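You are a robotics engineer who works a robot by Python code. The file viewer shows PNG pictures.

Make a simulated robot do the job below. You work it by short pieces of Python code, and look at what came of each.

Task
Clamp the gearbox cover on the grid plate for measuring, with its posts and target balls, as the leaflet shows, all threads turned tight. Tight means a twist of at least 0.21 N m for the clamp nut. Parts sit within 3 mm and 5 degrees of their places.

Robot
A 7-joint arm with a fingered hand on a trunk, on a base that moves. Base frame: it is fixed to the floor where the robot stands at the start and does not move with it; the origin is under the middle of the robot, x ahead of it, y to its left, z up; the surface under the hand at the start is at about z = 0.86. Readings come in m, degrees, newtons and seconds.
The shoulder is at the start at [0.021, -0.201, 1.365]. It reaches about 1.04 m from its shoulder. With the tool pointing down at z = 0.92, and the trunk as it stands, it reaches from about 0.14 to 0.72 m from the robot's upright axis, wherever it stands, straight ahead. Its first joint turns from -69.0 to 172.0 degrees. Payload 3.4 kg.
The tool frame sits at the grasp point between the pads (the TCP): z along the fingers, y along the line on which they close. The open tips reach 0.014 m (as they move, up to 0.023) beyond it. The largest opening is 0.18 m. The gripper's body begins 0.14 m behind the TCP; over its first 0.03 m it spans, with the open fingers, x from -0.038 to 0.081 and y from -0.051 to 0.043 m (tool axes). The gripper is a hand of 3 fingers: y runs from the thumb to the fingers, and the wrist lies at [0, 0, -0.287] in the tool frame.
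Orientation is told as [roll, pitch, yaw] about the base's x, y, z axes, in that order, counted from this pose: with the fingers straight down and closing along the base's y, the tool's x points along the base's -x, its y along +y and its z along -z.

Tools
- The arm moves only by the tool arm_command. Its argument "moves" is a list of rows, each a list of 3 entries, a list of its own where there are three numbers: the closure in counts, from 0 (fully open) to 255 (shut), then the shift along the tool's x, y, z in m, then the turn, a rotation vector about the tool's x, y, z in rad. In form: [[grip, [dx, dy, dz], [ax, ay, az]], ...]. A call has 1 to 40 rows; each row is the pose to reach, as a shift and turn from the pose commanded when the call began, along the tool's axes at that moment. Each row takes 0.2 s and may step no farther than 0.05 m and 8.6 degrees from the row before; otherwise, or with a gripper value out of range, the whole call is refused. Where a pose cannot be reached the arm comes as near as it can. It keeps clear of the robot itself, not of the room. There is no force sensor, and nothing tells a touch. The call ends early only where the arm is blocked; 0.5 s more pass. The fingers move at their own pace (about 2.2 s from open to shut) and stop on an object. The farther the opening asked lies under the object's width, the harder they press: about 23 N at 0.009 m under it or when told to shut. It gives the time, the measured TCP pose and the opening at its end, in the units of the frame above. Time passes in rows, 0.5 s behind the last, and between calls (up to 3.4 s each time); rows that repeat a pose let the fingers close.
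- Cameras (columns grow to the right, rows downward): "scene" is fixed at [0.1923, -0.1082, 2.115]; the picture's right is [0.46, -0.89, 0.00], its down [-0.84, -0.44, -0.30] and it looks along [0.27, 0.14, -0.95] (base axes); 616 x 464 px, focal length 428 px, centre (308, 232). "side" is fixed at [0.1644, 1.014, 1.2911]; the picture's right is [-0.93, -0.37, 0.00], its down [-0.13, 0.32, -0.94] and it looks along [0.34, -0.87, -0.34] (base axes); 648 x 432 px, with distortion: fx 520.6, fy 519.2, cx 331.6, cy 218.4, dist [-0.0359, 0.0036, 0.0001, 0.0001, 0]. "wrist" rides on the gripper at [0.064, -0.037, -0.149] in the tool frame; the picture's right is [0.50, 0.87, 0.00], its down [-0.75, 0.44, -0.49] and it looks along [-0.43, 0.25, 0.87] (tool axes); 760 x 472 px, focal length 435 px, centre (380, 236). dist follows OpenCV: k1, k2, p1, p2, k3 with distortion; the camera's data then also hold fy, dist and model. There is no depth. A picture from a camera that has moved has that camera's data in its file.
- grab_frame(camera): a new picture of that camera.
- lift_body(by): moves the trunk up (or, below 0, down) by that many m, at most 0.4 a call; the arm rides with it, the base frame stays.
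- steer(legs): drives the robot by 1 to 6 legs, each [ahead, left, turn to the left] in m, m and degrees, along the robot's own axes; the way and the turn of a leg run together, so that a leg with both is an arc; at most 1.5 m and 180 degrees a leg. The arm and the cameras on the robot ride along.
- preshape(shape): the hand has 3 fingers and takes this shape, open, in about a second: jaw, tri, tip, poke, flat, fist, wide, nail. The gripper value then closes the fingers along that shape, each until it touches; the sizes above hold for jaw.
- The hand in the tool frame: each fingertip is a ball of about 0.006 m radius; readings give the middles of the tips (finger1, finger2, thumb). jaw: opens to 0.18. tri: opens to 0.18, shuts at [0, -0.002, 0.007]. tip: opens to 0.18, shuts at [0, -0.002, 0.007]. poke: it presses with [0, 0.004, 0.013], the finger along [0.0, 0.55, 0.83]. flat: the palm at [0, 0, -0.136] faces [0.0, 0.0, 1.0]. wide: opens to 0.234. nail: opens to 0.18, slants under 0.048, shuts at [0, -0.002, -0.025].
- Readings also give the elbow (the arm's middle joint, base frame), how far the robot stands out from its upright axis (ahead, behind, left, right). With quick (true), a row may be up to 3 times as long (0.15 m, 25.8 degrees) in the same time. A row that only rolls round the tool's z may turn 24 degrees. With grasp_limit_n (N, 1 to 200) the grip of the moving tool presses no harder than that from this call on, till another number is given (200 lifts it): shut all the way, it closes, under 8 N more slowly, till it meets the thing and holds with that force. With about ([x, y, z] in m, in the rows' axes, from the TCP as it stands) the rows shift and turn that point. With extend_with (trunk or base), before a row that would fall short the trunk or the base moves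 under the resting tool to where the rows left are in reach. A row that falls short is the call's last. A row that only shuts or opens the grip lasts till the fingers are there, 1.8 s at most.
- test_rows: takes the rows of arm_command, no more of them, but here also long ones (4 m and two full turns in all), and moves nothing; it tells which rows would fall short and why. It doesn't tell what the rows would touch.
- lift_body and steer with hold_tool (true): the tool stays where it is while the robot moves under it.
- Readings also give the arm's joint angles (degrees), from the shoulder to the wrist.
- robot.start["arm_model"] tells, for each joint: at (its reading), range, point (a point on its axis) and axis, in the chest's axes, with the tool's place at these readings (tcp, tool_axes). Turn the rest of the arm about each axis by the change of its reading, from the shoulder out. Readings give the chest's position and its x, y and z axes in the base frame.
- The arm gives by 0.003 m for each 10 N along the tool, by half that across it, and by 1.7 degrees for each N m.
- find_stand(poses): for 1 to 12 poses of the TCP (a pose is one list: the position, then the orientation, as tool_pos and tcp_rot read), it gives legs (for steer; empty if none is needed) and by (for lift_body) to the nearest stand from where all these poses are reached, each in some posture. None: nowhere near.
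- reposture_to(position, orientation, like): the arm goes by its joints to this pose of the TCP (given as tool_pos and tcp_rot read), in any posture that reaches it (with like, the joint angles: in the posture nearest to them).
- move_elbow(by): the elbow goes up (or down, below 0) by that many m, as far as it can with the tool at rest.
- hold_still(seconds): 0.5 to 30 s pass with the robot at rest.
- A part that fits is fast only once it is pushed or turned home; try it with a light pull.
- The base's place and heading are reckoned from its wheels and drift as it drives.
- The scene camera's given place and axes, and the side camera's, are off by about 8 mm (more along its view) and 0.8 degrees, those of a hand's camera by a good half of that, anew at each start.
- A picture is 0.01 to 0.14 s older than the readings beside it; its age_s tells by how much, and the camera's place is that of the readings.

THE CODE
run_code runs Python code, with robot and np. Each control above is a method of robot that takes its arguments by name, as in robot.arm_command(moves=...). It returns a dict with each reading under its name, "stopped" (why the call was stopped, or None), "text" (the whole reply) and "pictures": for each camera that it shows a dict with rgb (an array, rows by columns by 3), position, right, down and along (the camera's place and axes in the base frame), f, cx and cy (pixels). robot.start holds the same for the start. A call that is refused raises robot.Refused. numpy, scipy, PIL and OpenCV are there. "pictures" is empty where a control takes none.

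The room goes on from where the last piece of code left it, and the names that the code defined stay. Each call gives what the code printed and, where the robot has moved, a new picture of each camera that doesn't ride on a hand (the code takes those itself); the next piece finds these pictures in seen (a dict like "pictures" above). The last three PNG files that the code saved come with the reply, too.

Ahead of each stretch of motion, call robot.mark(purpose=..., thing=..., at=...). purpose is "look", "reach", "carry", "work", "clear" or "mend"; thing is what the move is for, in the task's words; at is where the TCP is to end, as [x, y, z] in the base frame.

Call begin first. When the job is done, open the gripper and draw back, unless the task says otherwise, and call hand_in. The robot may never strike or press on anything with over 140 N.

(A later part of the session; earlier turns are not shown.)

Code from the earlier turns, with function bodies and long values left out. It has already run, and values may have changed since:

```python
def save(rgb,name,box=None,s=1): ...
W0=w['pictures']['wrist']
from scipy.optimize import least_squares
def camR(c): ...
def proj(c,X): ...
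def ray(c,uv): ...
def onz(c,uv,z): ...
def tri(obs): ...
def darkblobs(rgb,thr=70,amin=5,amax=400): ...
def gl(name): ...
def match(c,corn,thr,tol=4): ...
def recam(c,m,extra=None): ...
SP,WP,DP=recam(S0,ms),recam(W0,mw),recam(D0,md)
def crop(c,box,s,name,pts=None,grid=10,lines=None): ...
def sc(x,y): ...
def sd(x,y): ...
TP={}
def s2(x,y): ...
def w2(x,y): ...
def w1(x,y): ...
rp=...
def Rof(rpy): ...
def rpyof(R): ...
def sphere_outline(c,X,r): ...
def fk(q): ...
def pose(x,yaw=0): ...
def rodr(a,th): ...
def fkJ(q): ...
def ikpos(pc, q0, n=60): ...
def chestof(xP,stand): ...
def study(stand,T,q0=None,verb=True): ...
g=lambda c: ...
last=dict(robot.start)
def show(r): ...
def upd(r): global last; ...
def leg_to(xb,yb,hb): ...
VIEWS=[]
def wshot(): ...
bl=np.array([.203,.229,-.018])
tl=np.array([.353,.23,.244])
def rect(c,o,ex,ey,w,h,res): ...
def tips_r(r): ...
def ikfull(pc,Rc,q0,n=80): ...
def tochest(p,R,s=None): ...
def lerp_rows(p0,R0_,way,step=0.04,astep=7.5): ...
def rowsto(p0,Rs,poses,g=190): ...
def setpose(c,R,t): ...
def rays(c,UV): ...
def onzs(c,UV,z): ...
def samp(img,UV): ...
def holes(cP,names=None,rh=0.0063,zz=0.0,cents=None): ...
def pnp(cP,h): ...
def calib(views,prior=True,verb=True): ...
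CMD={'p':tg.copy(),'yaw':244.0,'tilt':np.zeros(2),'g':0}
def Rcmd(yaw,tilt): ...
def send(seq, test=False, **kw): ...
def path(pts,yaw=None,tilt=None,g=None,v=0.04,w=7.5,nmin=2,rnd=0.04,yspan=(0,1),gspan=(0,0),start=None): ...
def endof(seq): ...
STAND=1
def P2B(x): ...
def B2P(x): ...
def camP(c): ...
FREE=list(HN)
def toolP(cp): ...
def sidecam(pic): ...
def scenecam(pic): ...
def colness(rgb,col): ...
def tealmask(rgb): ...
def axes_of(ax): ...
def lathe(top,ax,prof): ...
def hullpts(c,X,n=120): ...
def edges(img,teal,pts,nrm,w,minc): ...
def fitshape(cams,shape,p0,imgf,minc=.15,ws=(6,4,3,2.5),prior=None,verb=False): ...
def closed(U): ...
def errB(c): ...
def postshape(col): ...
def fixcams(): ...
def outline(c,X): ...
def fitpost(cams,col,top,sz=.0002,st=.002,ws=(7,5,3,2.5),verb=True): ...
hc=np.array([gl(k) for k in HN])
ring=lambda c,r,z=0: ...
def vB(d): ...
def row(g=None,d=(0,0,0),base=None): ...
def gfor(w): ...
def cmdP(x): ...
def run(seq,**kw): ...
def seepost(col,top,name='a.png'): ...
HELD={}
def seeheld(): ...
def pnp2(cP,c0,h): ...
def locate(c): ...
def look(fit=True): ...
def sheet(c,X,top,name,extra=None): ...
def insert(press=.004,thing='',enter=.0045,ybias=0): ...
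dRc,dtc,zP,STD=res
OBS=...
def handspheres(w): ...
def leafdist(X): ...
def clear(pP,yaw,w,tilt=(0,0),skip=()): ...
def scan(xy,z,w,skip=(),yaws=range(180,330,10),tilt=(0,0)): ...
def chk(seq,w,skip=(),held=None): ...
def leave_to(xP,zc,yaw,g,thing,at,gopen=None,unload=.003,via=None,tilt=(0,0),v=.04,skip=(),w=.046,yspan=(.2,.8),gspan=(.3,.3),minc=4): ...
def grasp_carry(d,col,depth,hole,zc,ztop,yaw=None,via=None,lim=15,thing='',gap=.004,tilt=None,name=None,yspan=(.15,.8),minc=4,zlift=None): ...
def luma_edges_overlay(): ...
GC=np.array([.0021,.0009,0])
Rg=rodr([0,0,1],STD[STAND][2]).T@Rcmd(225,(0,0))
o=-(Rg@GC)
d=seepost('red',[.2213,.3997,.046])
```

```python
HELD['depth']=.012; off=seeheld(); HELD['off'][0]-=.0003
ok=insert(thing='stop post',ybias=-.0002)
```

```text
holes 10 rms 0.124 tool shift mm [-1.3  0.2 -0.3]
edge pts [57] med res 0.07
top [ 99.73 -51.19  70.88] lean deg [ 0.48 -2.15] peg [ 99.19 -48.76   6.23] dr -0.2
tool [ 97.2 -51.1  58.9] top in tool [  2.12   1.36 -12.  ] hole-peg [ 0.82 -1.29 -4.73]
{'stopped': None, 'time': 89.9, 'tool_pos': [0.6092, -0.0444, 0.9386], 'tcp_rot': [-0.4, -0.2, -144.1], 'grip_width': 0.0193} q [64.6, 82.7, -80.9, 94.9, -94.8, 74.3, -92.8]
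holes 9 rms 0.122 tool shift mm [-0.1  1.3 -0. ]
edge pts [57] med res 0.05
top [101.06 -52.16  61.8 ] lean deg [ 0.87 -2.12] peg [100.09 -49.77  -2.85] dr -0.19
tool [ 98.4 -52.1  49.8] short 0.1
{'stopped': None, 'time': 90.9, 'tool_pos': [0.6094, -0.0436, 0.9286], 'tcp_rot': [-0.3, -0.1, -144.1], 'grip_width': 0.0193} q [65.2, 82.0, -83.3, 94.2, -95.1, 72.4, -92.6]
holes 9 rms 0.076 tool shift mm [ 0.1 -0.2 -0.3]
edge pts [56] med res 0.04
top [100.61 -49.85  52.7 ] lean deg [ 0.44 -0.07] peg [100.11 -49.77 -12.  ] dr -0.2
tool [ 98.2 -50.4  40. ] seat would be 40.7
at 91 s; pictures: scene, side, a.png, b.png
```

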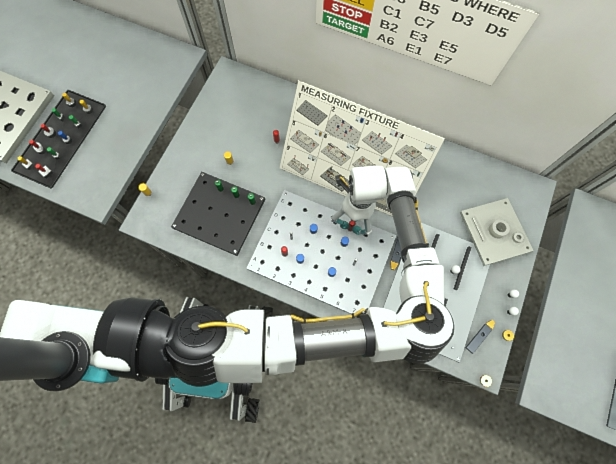

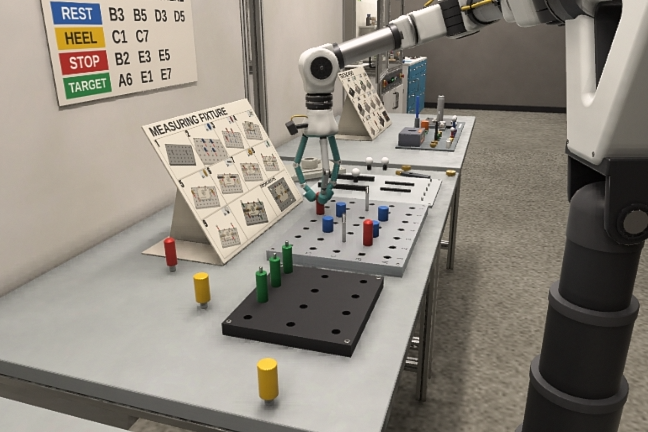

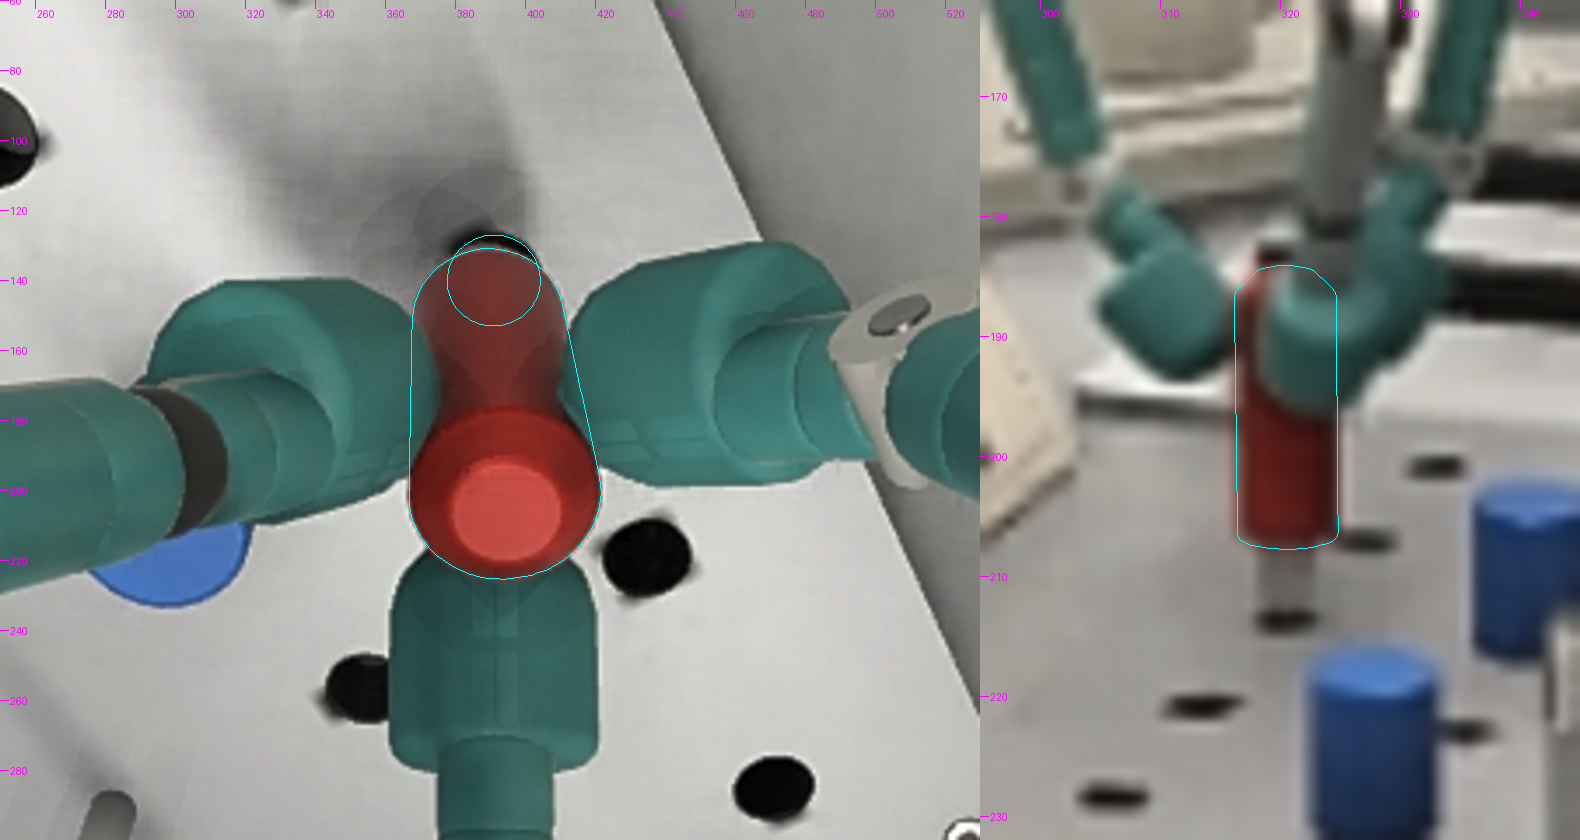

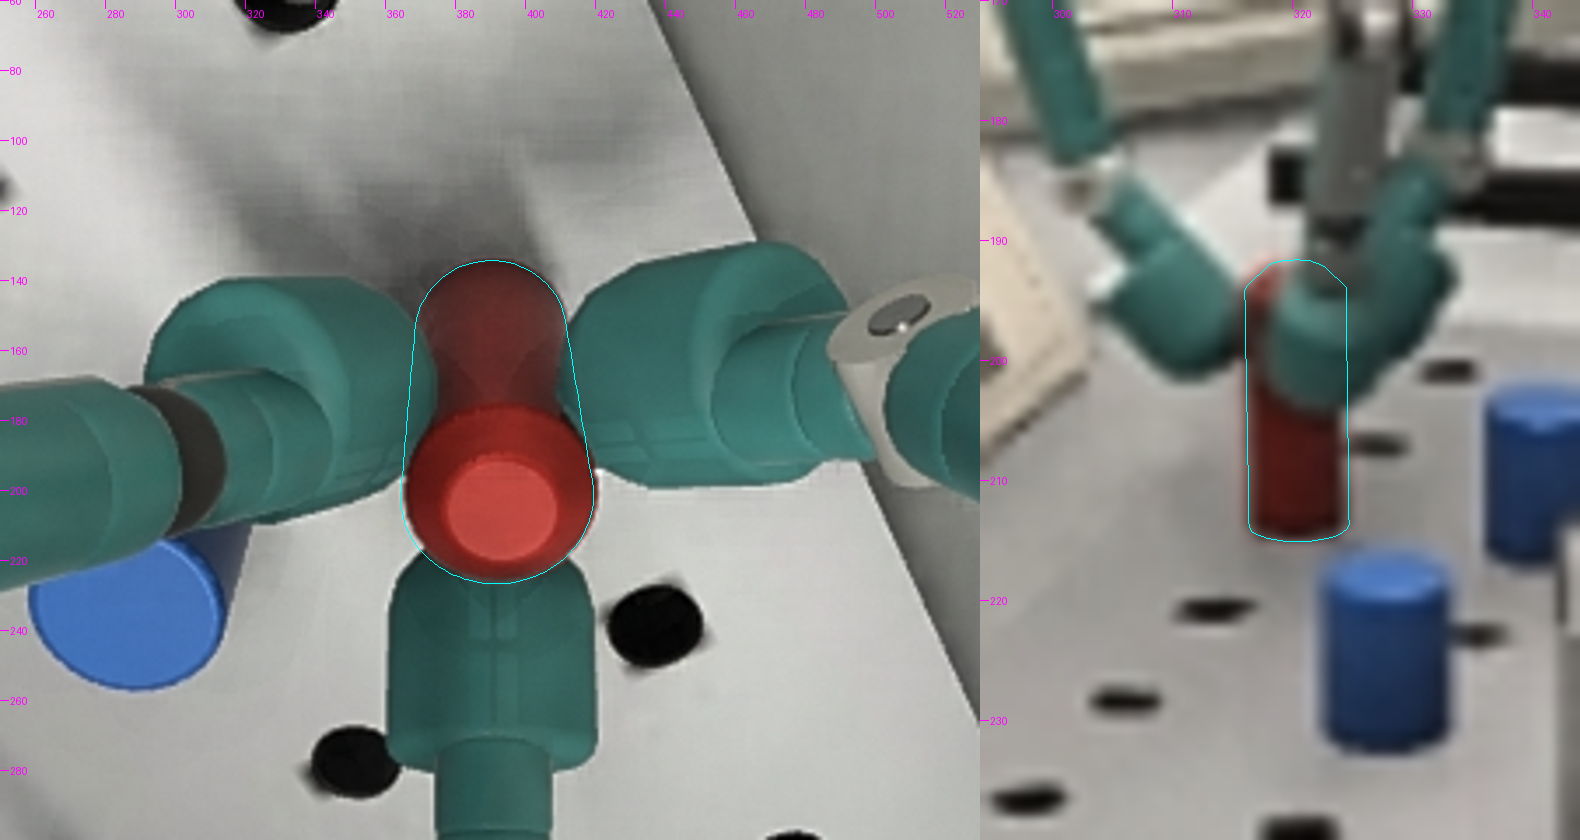

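```python
OBS['E5']=(.1,-.05,.01,.053)
cb=[v for v in VIEWS if 'cmd' in v and np.linalg.norm(B2P(v['cmd']['p'])-[.195,.286,.028])<.01][0]
edge=np.linspace(bl,tl,30)
crop(cb['P'],(0,0,760,472),1.6,'a.png',lines=[proj(cb['P'],edge[:14]),outline(cb['P'],postshape('red')(np.r_[.287,.2802,.046,0,0]))],grid=50)
D,S=fixcams(); crop(D,(120,100,260,290),5,'b.png',lines=[proj(D,edge),proj(D,np.linspace([.2,.23,-.02],[.42,.23,-.02],5))])
print(onz(D,(176,247),-.018),onz(D,(170,240),-.018),onz(D,(205,243),-.018))
for yaw in(184,187,190):
    Rg=rodr([0,0,1],STD[STAND][2]).T@Rcmd(yaw,(0,0)); o=-(Rg@GC); xP=[.287+o[0],.2802+o[1],.044]
    a=CMD['p'].copy(); a[2]=cmdP([0,0,.09])[2]
    seq=path([a,cmdP([.17,.315,.09]),cmdP([.283,.312,.08]),cmdP([xP[0],xP[1],.072]),cmdP(xP)],yaw=yaw,yspan=(.15,.6),rnd=.035)
    print(yaw,chk(seq,.042,skip=('E5',)),chk(seq[6:],.042,skip=('E5','red3')),clear([xP[0],xP[1],.034],yaw,.042,skip=('red3',)),len(seq))
```

```text
[ 0.3424492   0.18402235 -0.018     ] [ 0.37689485  0.15404308 -0.018     ] [ 0.29470619  0.14742542 -0.018     ]
184 ('red3', 8.9, 18) ('leaf', 20.2, 12) ('leaf', np.float64(16.4)) 19
187 ('red3', 8.9, 18) ('leaf', 18.8, 12) ('leaf', np.float64(16.4)) 19
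190 ('red3', 9.0, 17) ('leaf', 16.2, 12) ('leaf', np.float64(14.1)) 19
at 91 s; pictures: a.png, b.png
```

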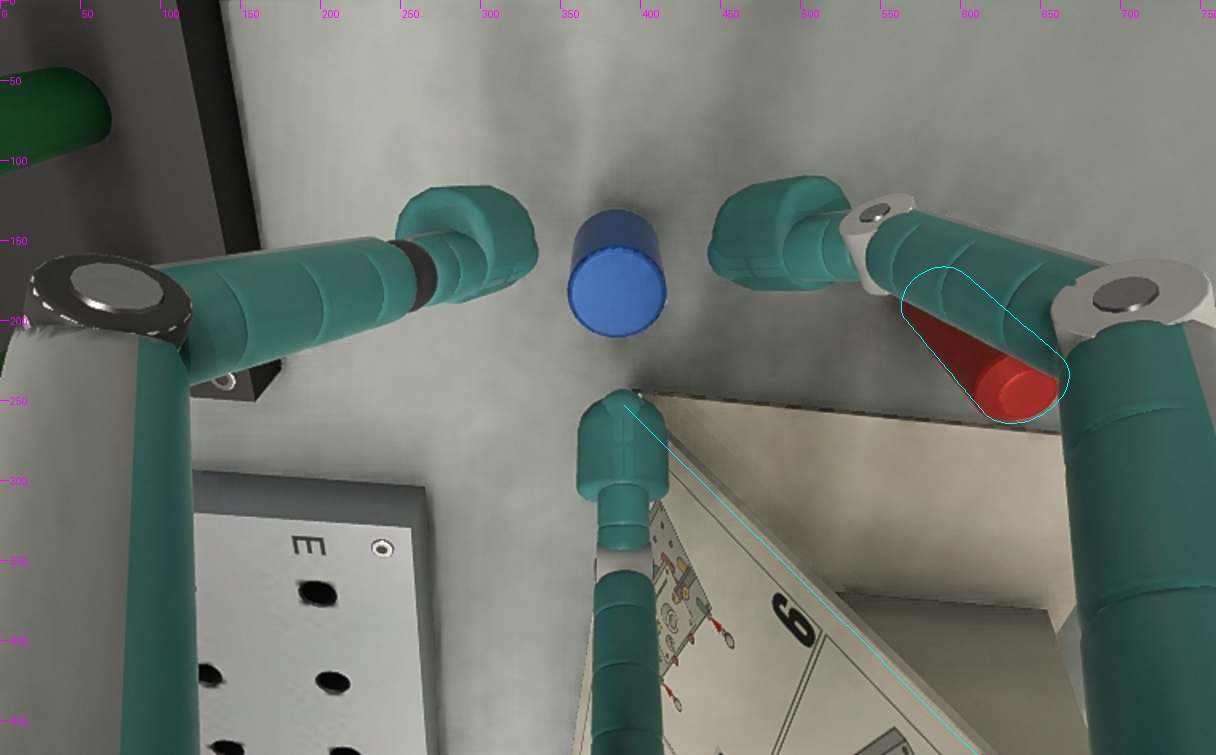

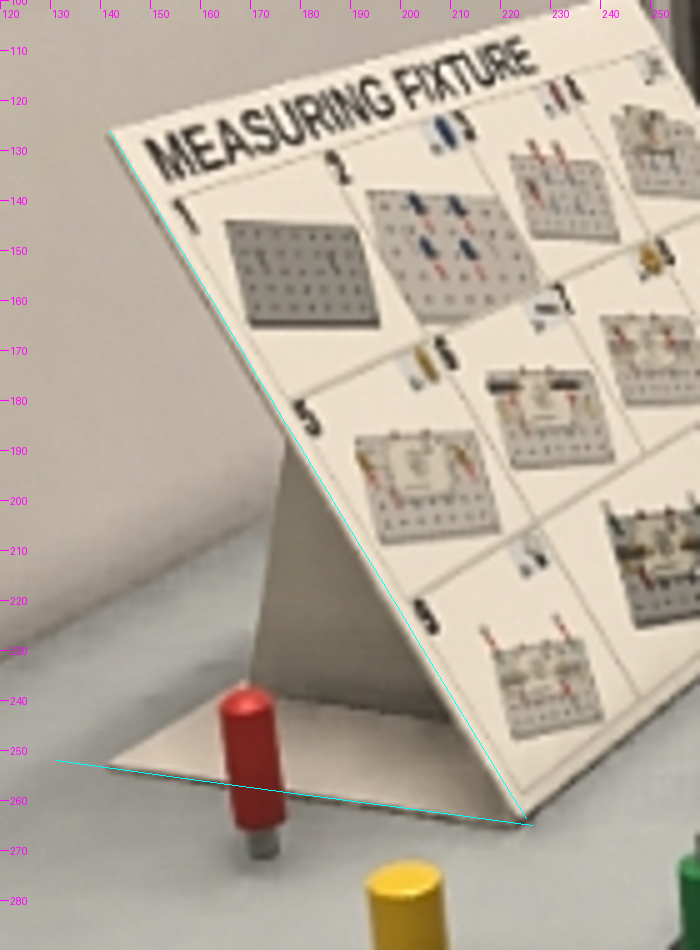

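```python
yaw=186; Rg=rodr([0,0,1],STD[STAND][2]).T@Rcmd(yaw,(0,0)); o=-(Rg@GC); xP=[.287+o[0],.2802+o[1],.044]
pre=[row(d=(0,0,.003)),(198,*row(d=(0,0,.003))[1:])]
a=CMD['p'].copy(); a[2]=cmdP([0,0,.09])[2]
seq=path([a,cmdP([.17,.315,.09]),cmdP([.283,.312,.08]),cmdP([xP[0],xP[1],.072]),cmdP(xP)],yaw=yaw,yspan=(.15,.6),rnd=.035,start=endof(pre),v=.036)
print(chk(seq,.042,skip=('E5',)),send(pre+seq,test=True))
robot.mark(purpose='clear',thing='stop post in E5',at=(CMD['p']+[0,0,.05]).round(3).tolist()); run(pre)
robot.mark(purpose='reach',thing='stop post (red)',at=P2B([.287,.28,.034]).round(3).tolist()); run(seq)
d=seepost('red',[.287,.2802,.046])
```

```text
('red3', 8.9, 19) every row is in reach
{'stopped': None, 'time': 92.3, 'tool_pos': [0.6109, -0.0434, 0.9292], 'tcp_rot': [-0.4, -0.2, -144.1], 'grip_width': 0.0404} q [65.2, 82.1, -83.2, 94.2, -94.9, 72.5, -92.8]
{'stopped': None, 'time': 96.9, 'tool_pos': [0.7708, 0.3019, 0.9321], 'tcp_rot': [0.0, 0.0, -173.9], 'grip_width': 0.0396} q [75.1, 27.1, -80.3, 45.8, -101.9, 82.5, -57.0]
no holes
edge pts [120] med res 0.13
top [286.04 278.86  46.  ] lean deg [-0.66 -0.63] peg [286.79 279.58 -18.69] dr -0.41
tool [285.8 281.   45.1] post top - tool [-1.87 -1.33  0.9 ]
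at 97 s; pictures: scene, side, a.png
```

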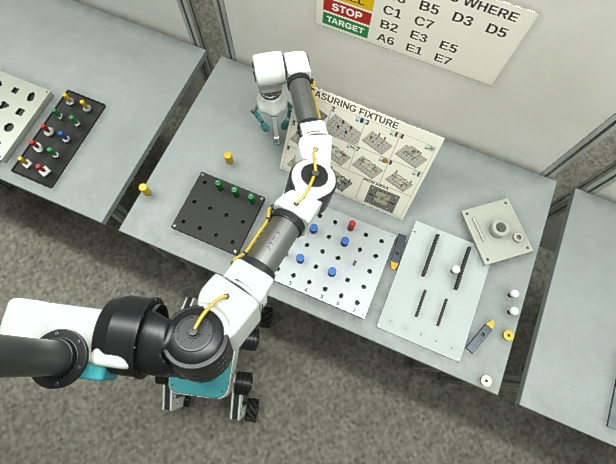

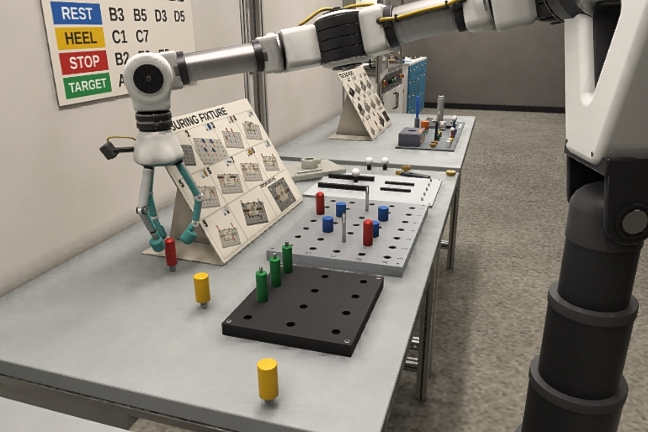

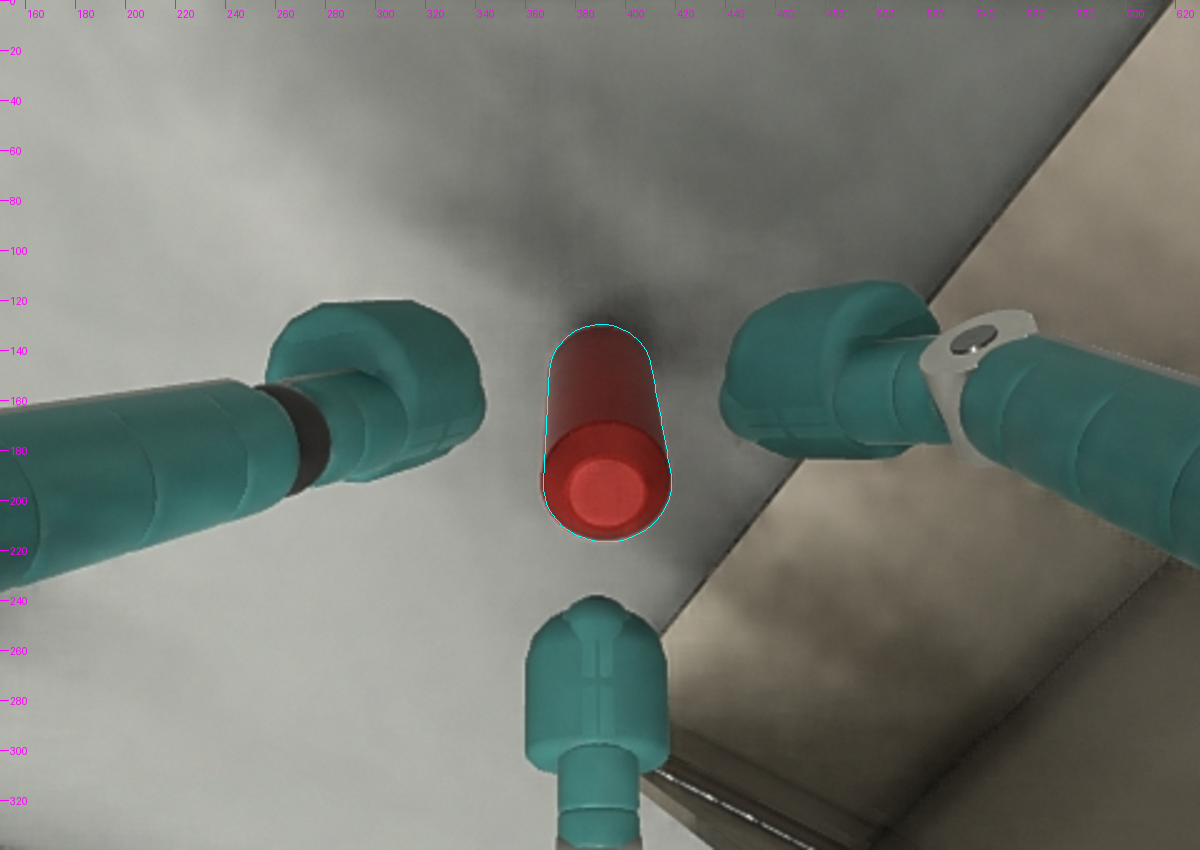

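```python
d[0]=-.0013; d[1]=-.0008
off=grasp_carry(d,'red',.012,'E3',.088,.046,yaw=215,thing='stop post',name='red3',zlift=.055,via=[[.275,.312,.075],[.16,.305,.088]],yspan=(.45,.85))
```

```text
clearance ('leaf', 16.8, 2)
{'stopped': None, 'time': 99.3, 'tool_pos': [0.7683, 0.3021, 0.919], 'tcp_rot': [0.0, 0.0, -174.0], 'grip_width': 0.0168} q [74.1, 26.9, -80.5, 45.5, -102.0, 81.4, -57.0]
no holes
edge pts [55] med res 0.05
top [284.29 279.43  44.71] lean deg [-1.44 -1.05] peg [285.91 280.62 -19.96] dr 0.02
depth 13.3 peg in tool [ 1.7  0.3 52.9]
{'stopped': None, 'time': 102.7, 'tool_pos': [0.6019, 0.0573, 0.9468], 'tcp_rot': [0.1, -0.2, -145.1], 'grip_width': 0.017} q [67.4, 73.1, -80.8, 99.7, -99.1, 78.9, -77.4]
holes 14 rms 0.087 tool shift mm [ 0.8  0.2 -0.6]
edge pts [56] med res 0.08
top [99.45 48.93 72.5 ] lean deg [-0.45 -2.05] peg [99.96 51.25  7.84] dr -0.08
tool [98.7 50.1 59.2] top in tool [  0.02   1.42 -13.29] hole-peg [ 0.03 -1.3  -6.34]
at 103 s; pictures: scene, side, a.png
```

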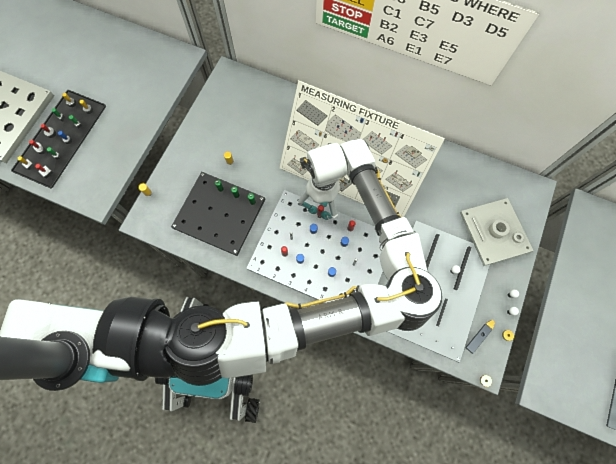

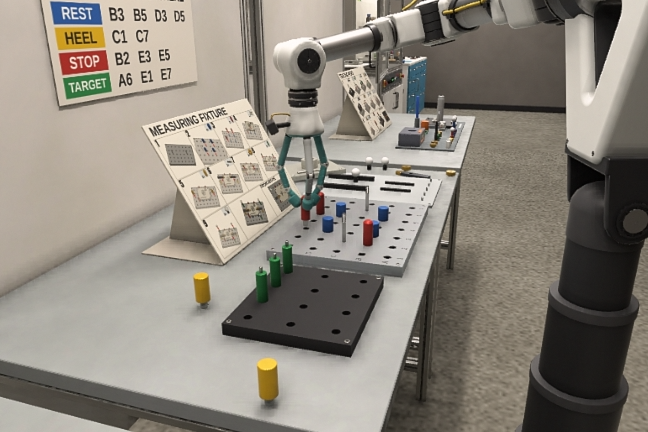

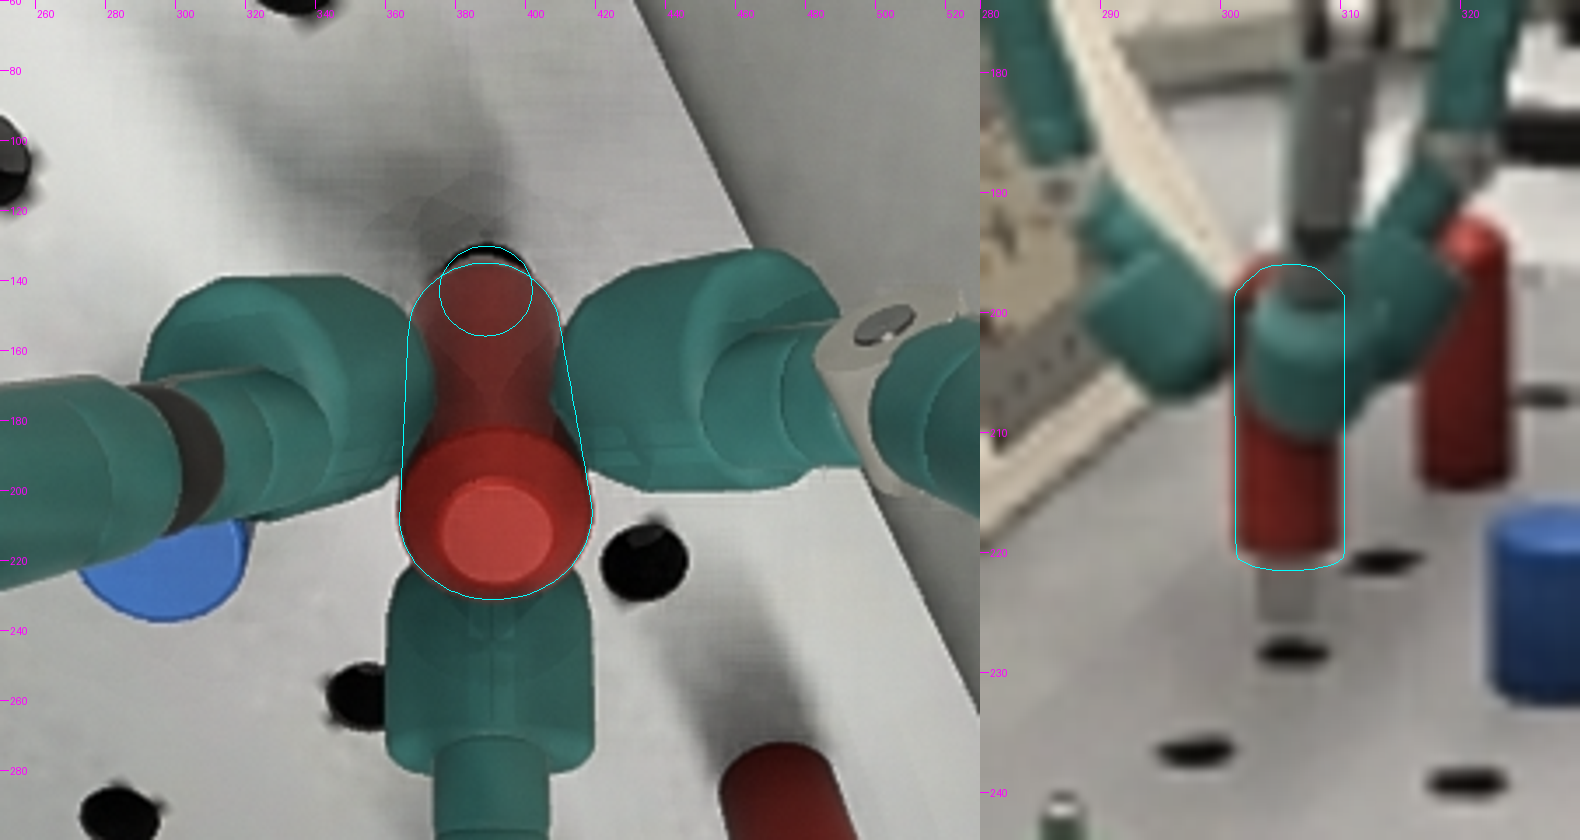

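```python
HELD['depth']=.0151; off=seeheld(); HELD['off'][0]-=.0003
ok=insert(thing='stop post',ybias=-.0002)
```

```text
holes 14 rms 0.098 tool shift mm [ 0.8  0.2 -0.6]
edge pts [56] med res 0.08
top [99.89 49.81 74.31] lean deg [-0.32 -1.72] peg [100.25  51.76   9.64] dr -0.2
tool [98.7 50.1 59.2] top in tool [  0.84   0.89 -15.1 ] hole-peg [-0.26 -1.8  -8.14]
{'stopped': None, 'time': 103.9, 'tool_pos': [0.6021, 0.0551, 0.9343], 'tcp_rot': [0.1, -0.2, -145.1], 'grip_width': 0.0172} q [66.1, 72.9, -81.2, 98.8, -99.6, 77.2, -77.8]
holes 13 rms 0.075 tool shift mm [0.1 0.5 0.3]
edge pts [54] med res 0.06
top [99.63 47.74 60.19] lean deg [-0.31 -1.9 ] peg [99.97 49.89 -4.48] dr -0.19
tool [98.7 47.7 45.1] short -1.5
{'stopped': None, 'time': 104.8, 'tool_pos': [0.6021, 0.0572, 0.9249], 'tcp_rot': [0.2, -0.1, -145.2], 'grip_width': 0.0177} q [65.4, 72.2, -81.5, 98.2, -100.2, 76.4, -77.5]
holes 14 rms 0.071 tool shift mm [-0.1 -0.9  0.4]
edge pts [54] med res 0.08
top [99.87 50.26 52.7 ] lean deg [0.13 0.03] peg [ 99.72  50.22 -12.  ] dr -0.19
tool [98.8 49.6 36.7] seat would be 37.6
at 105 s; pictures: scene, side, a.png, b.png
```

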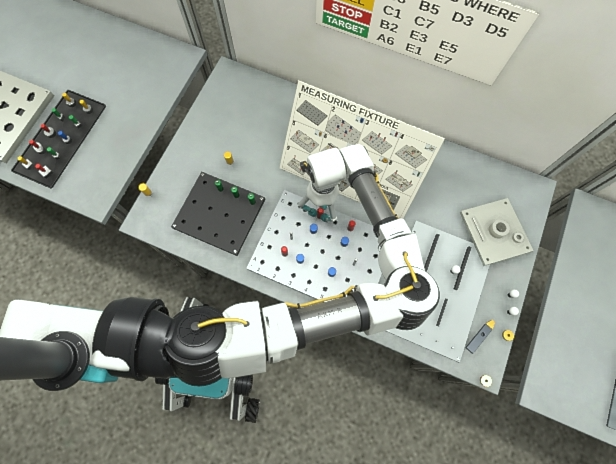

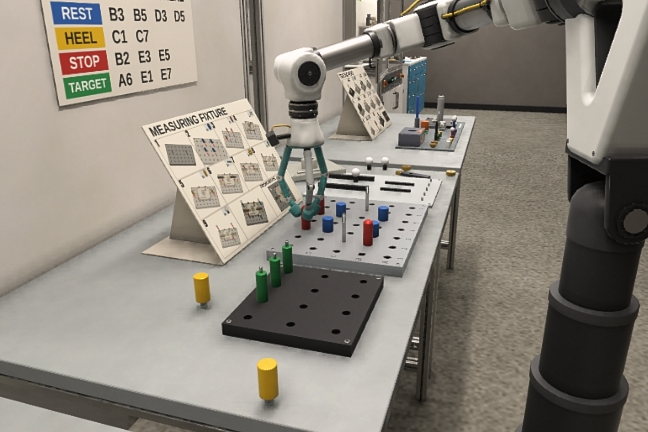

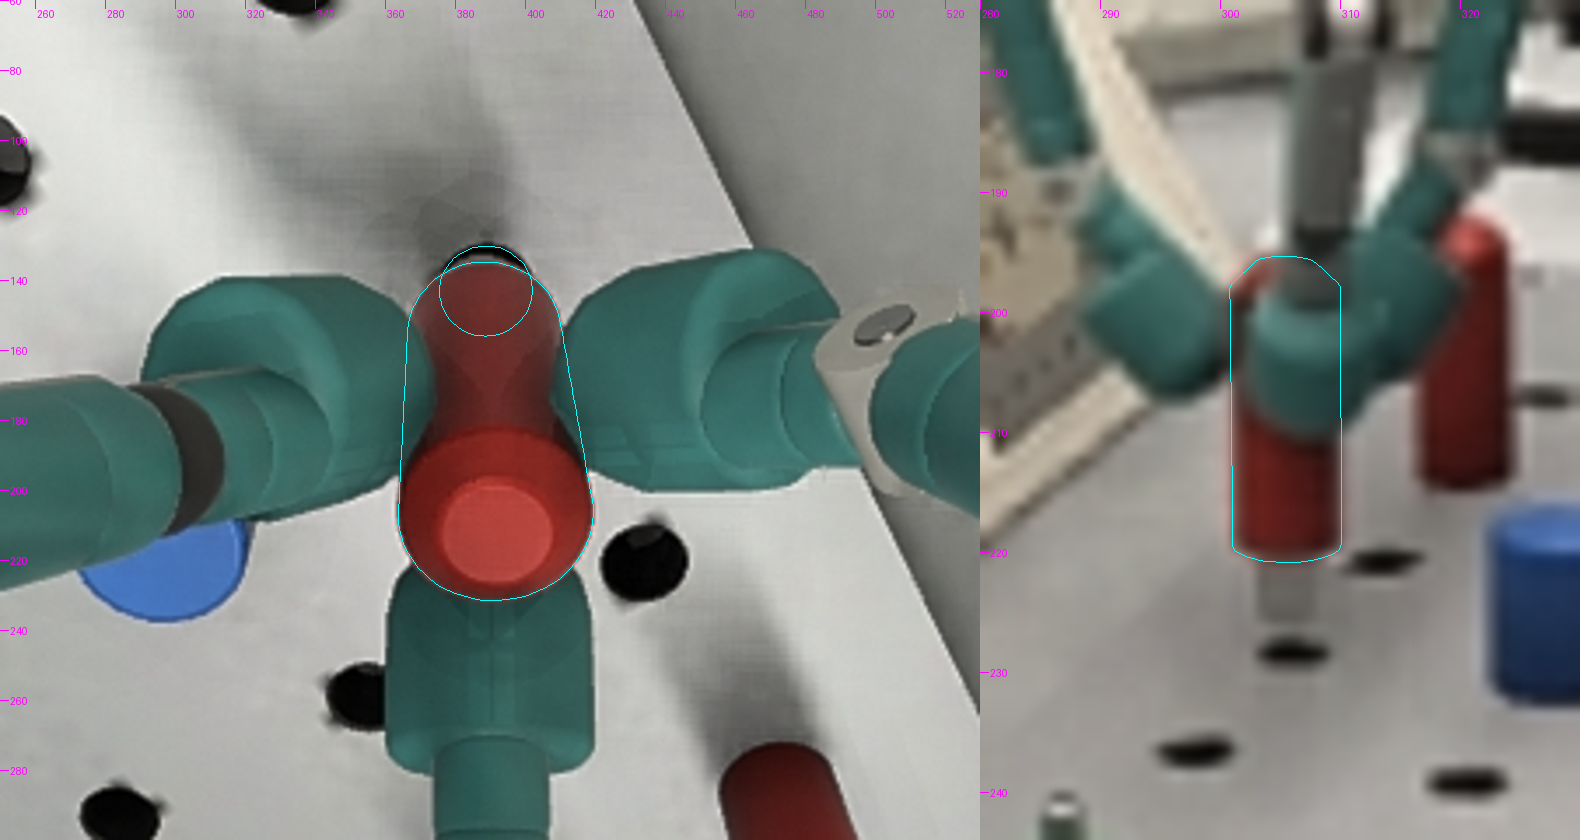

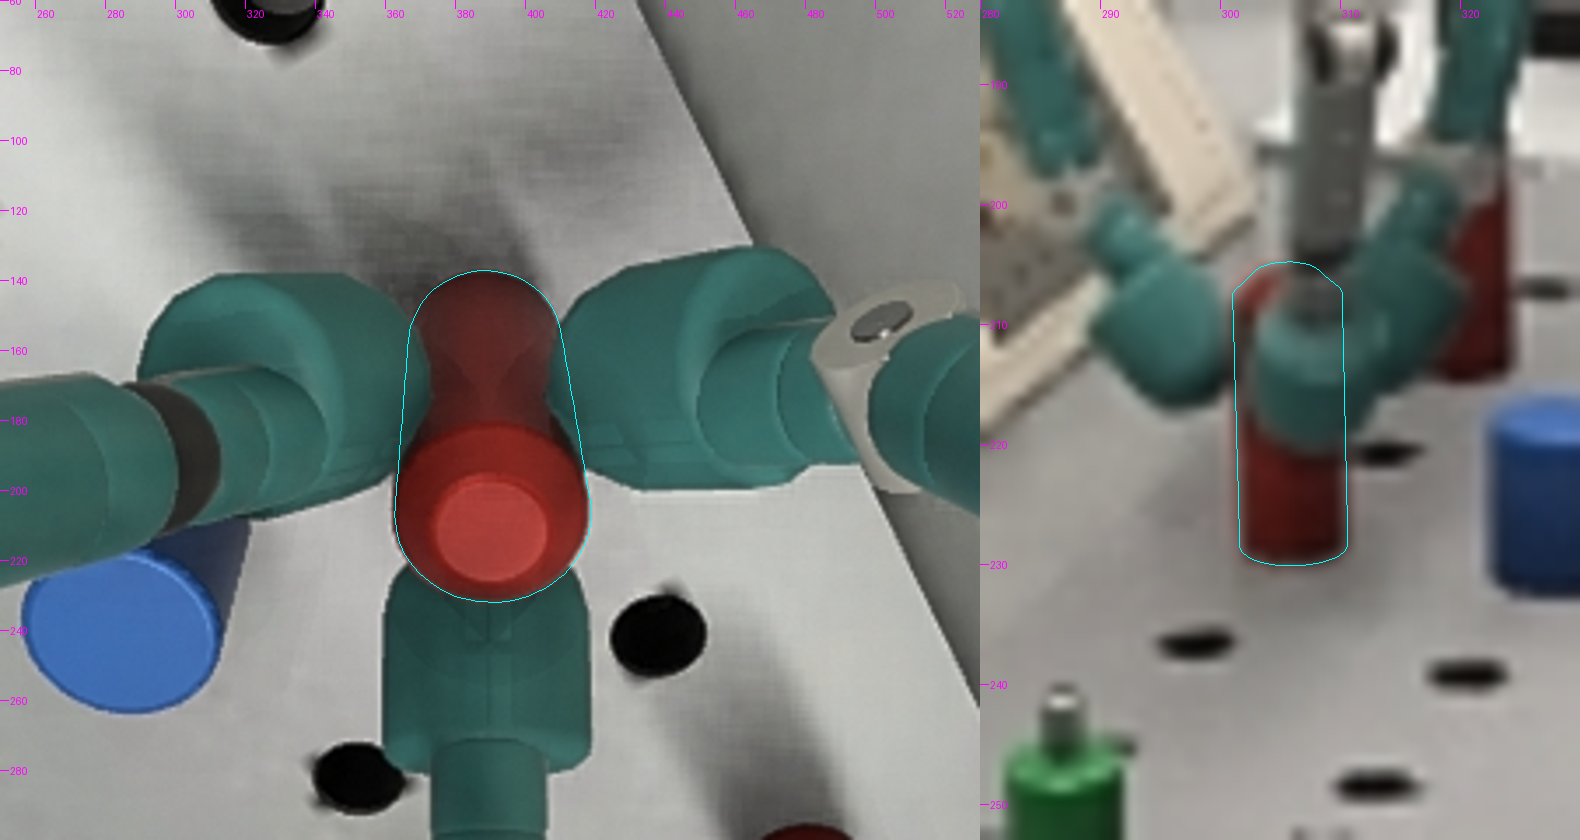

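```python
OBS['E3']=(.1,.05,.01,.053)
pre=[row(d=(0,0,.003)),(198,*row(d=(0,0,.003))[1:])]
a=CMD['p'].copy(); a[2]=cmdP([0,0,.10])[2]
seq=path([a,cmdP([.10,.02,.135])],yaw=196,g=150,yspan=(.4,1),gspan=(.5,.5),start=endof(pre),nmin=6)
print(chk(seq,.042,skip=('E3',)))
robot.mark(purpose='clear',thing='stop post in E3',at=seq[-1][1].round(3).tolist()); run(pre+seq)
def move_base(xP,yP,hP):
    global STAND
    x0,y0,h0=last['robot x, y, heading']; b=P2B([xP,yP,0]); leg=leg_to(b[0],b[1],hP+np.degrees(STD[STAND][2])); print('leg',np.round(leg,3))
    err=CMD['p']-np.array(last['tool_pos']); yaw_r0=last['tcp_rot'][2]
    r=upd(robot.steer(legs=[leg])); print(r['robot x, y, heading'])
    dy=(r['tcp_rot'][2]-yaw_r0+180)%360-180
    CMD['p']=np.array(r['tool_pos'])+err*np.array([.5,.5,.5]); CMD['yaw']+=dy
    STD[STAND+1]=np.array(STD[STAND]).copy(); STAND+=1
    return r
def restand(c,verb=True):
    # re-fit the plate's place in the base frame from one wrist picture
    cp=camP(c); 
    for tol in(0,1):
        h=holes(cp,FREE) if tol else coarse(cp)
        if len(h)<3: print('few holes',len(h)); return
        L=np.array([gl(k) for k in h]); U=np.array([v[0] for v in h.values()])
        def f(p):
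            STD[STAND]=p; return (proj(camP(c),L)-U).ravel()
        r=least_squares(f,np.array(STD[STAND]),x_scale=.001,loss='soft_l1',f_scale=.5); STD[STAND]=r.x; cp=camP(c)
    print('stand',len(h),r.x[:2].round(4),np.degrees(r.x[2]).round(2),'rms',np.sqrt((r.fun**2).mean()).round(2)); locate(c)
def coarse(cp):
    B=darkblobs(cp['rgb'],50,20,1200); out={}
    for k in FREE:
        if ((gl(k)-cp['position'])@camR(cp))[2]<.05: continue
        u=proj(cp,gl(k))[0]
        if not(10<u[0]<750 and 10<u[1]<462): continue
        X=onzs(cp,B[:,:2],0); dd=np.linalg.norm(X-gl(k),axis=1); j=dd.argmin()
        if dd[j]<.018: out[k]=(B[j,:2],0)
    return out
robot.mark(purpose='reach',thing='gearbox cover',at=P2B([.274,-.461,.02]).round(3).tolist())
r=move_base(-.40,0.0,12.)
c=wshot(); c['stand']=STAND; c['cmd']=dict(CMD); restand(c)
crop(c['P'],(0,0,760,472),2,'a.png',grid=50,pts=proj(c['P'],hc)); print(toolP(c['P'])[0])
```

```text
('D3', 18.7, 0)
{'stopped': None, 'time': 107.8, 'tool_pos': [0.6058, 0.0278, 1.0224], 'tcp_rot': [-0.1, 0.1, -163.9], 'grip_width': 0.0739} q [71.1, 78.1, -75.3, 101.6, -94.9, 86.7, -62.5]
leg [-0.032 -0.291 -3.865]
{'stopped': None, 'time': 110.6, 'tool_pos': [0.6494, -0.2923, 1.0217], 'tcp_rot': [-0.2, 0.1, -167.9], 'grip_width': 0.0739} q [71.1, 78.1, -75.3, 101.5, -94.8, 86.7, -62.5]
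[0.1104, -0.0252, 16.4]
few holes 2
Traceback (most recent call last):
  File "code53", line 40, in <module>
    crop(c['P'],(0,0,760,472),2,'a.png',grid=50,pts=proj(c['P'],hc)); print(toolP(c['P'])[0])
         ~^^^^^
KeyError: 'P'
at 111 s; pictures: scene, side
```

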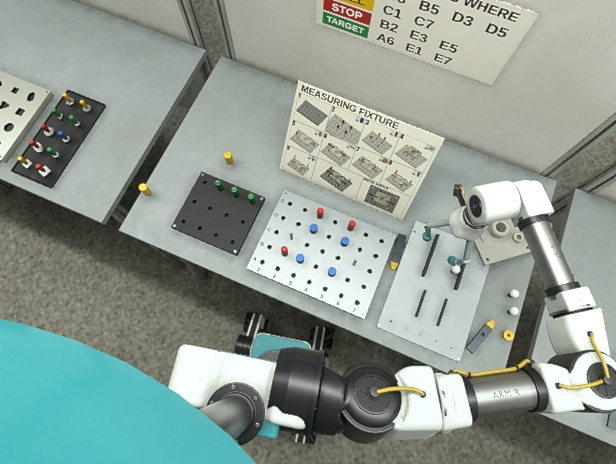

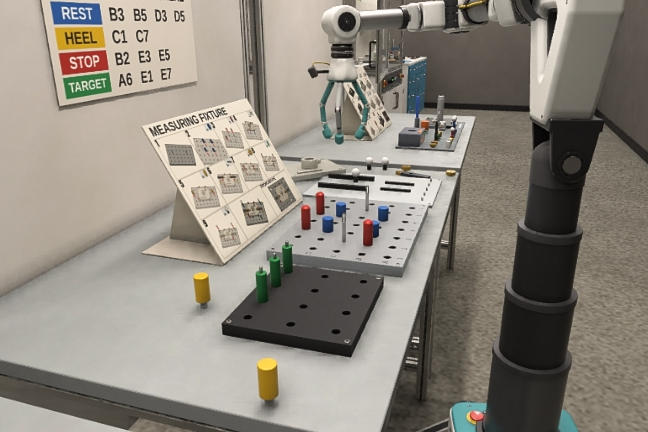

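```python
cp=camP(c); ok_=[h for h in hc if ((h-cp['position'])@camR(cp))[2]>.05]
crop(cp,(0,0,760,472),2,'a.png',grid=50,pts=proj(cp,np.array(ok_))); print(toolP(cp)[0])
```

```text
[ 0.12070969 -0.30005416  0.13302948]
at 111 s; pictures: a.png
```

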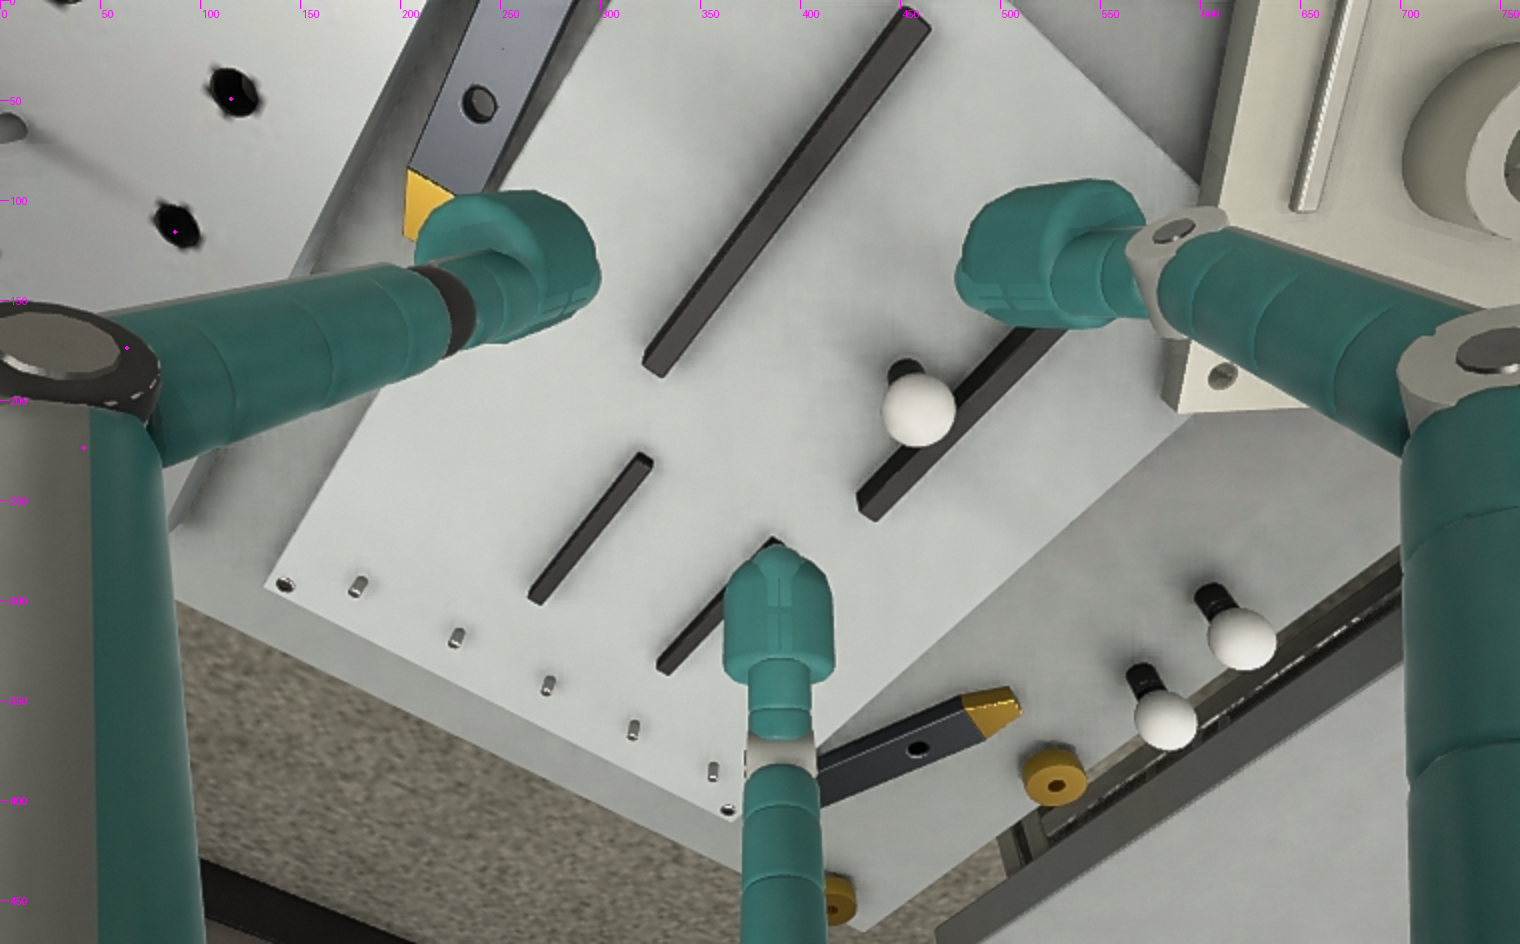

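```python
WP=W0['P']; Wt=c
LM={'scrL':([(SP,s2(47,727)),(WP,(1011/2,354/2))],(285/2,585/2)),'scrR':([(SP,s2(441,891)),(WP,(643/2,176/2))],(728/2,810/2)),
'ball1':([(SP,s2(430,446)),(WP,w2(649,874)),(DP,sd(903,128))],(919/2,410/2)),'ball2':([(SP,s2(723,569)),(WP,w2(240,712)),(DP,sd(957,82))],(1242/2,639/2)),
'ball3':([(SP,s2(721,655)),(WP,w2(238,603)),(DP,sd(1020,82))],(1165/2,719/2)),'nut1':([(SP,s2(695,776)),(WP,w2(266,426)),(DP,sd(1105,106))],(1056/2,786/2))}
L=[tri(o) for o,u in LM.values()]; U=[u for o,u in LM.values()]
for k,X in zip(LM,L): print(k,(X*1e3).round(1))
h=coarse(cp); L+=[gl(k) for k in h]*3; U+=[v[0] for v in h.values()]*3; L=np.array(L); U=np.array(U)
def f(p):
    STD[STAND]=p; return (proj(camP(Wt),L)-U).ravel()
r=least_squares(f,np.array(STD[STAND]),x_scale=.001); STD[STAND]=r.x; print(r.x[:2],np.degrees(r.x[2]),r.fun.round(1)); locate(Wt)
for k,(o,u) in LM.items(): TP[k]=tri(o+[(Wt['P'],u)]); print(k,(TP[k]*1e3).round(1))
for k in('boss','sboss','ch1','ch2','ch3','ch4'):
    o=[({id(a):b for a,b in ()}.get(0,None) or (SP if cc['f']<430 else WP if cc['f']<500 else DP),u) for cc,u in rp[k]]
    if k=='ch4': o.append((Wt['P'],(1223/2,376/2)))
    TP[k]=tri(o); print(k,(TP[k]*1e3).round(1))
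crop(WP,(130,275,310,405),7,'a.png'); crop(DP,(280,150,360,195),14,'b.png')
```

```text
scrL [-132.  -232.5  -15.7]
scrR [-129.8 -467.7  -19.5]
ball1 [ 100.5 -377.4   16.4]
ball2 [ 101.9 -556.3    8.4]
ball3 [  53.  -567.9    9. ]
nut1 [ -14.  -579.2   -8.6]
[ 5.10229730e-01 -1.18442053e-04] 4.360333042798904 [ 0.4 -1.4  2.  -5.  -0.1  1.5  0.2  1.6  0.6  2.5  0.7 -0.2 -0.5  0.2
 -0.3 -0.  -0.5  0.2 -0.3 -0.  -0.5  0.2 -0.3 -0. ]
holes 2 rms 0.008 tool shift mm [ 0.4 -0.2  0.9]
scrL [-132.4 -232.8  -14.2]
scrR [-131.1 -466.8  -13.3]
ball1 [ 100.9 -377.5   16.1]
ball2 [ 102.3 -556.5    8. ]
ball3 [  53.5 -568.1    8.2]
nut1 [ -14.1 -579.1   -8.3]
boss [ 273.9 -461.3   24.4]
sboss [ 274.8 -524.     5.8]
ch1 [ 290.1 -361.4   -5.6]
ch2 [ 374.4 -463.6   -9.7]
ch3 [ 257.1 -560.9   -4.1]
ch4 [ 172.  -458.9    1. ]
at 111 s; pictures: a.png, b.png
```

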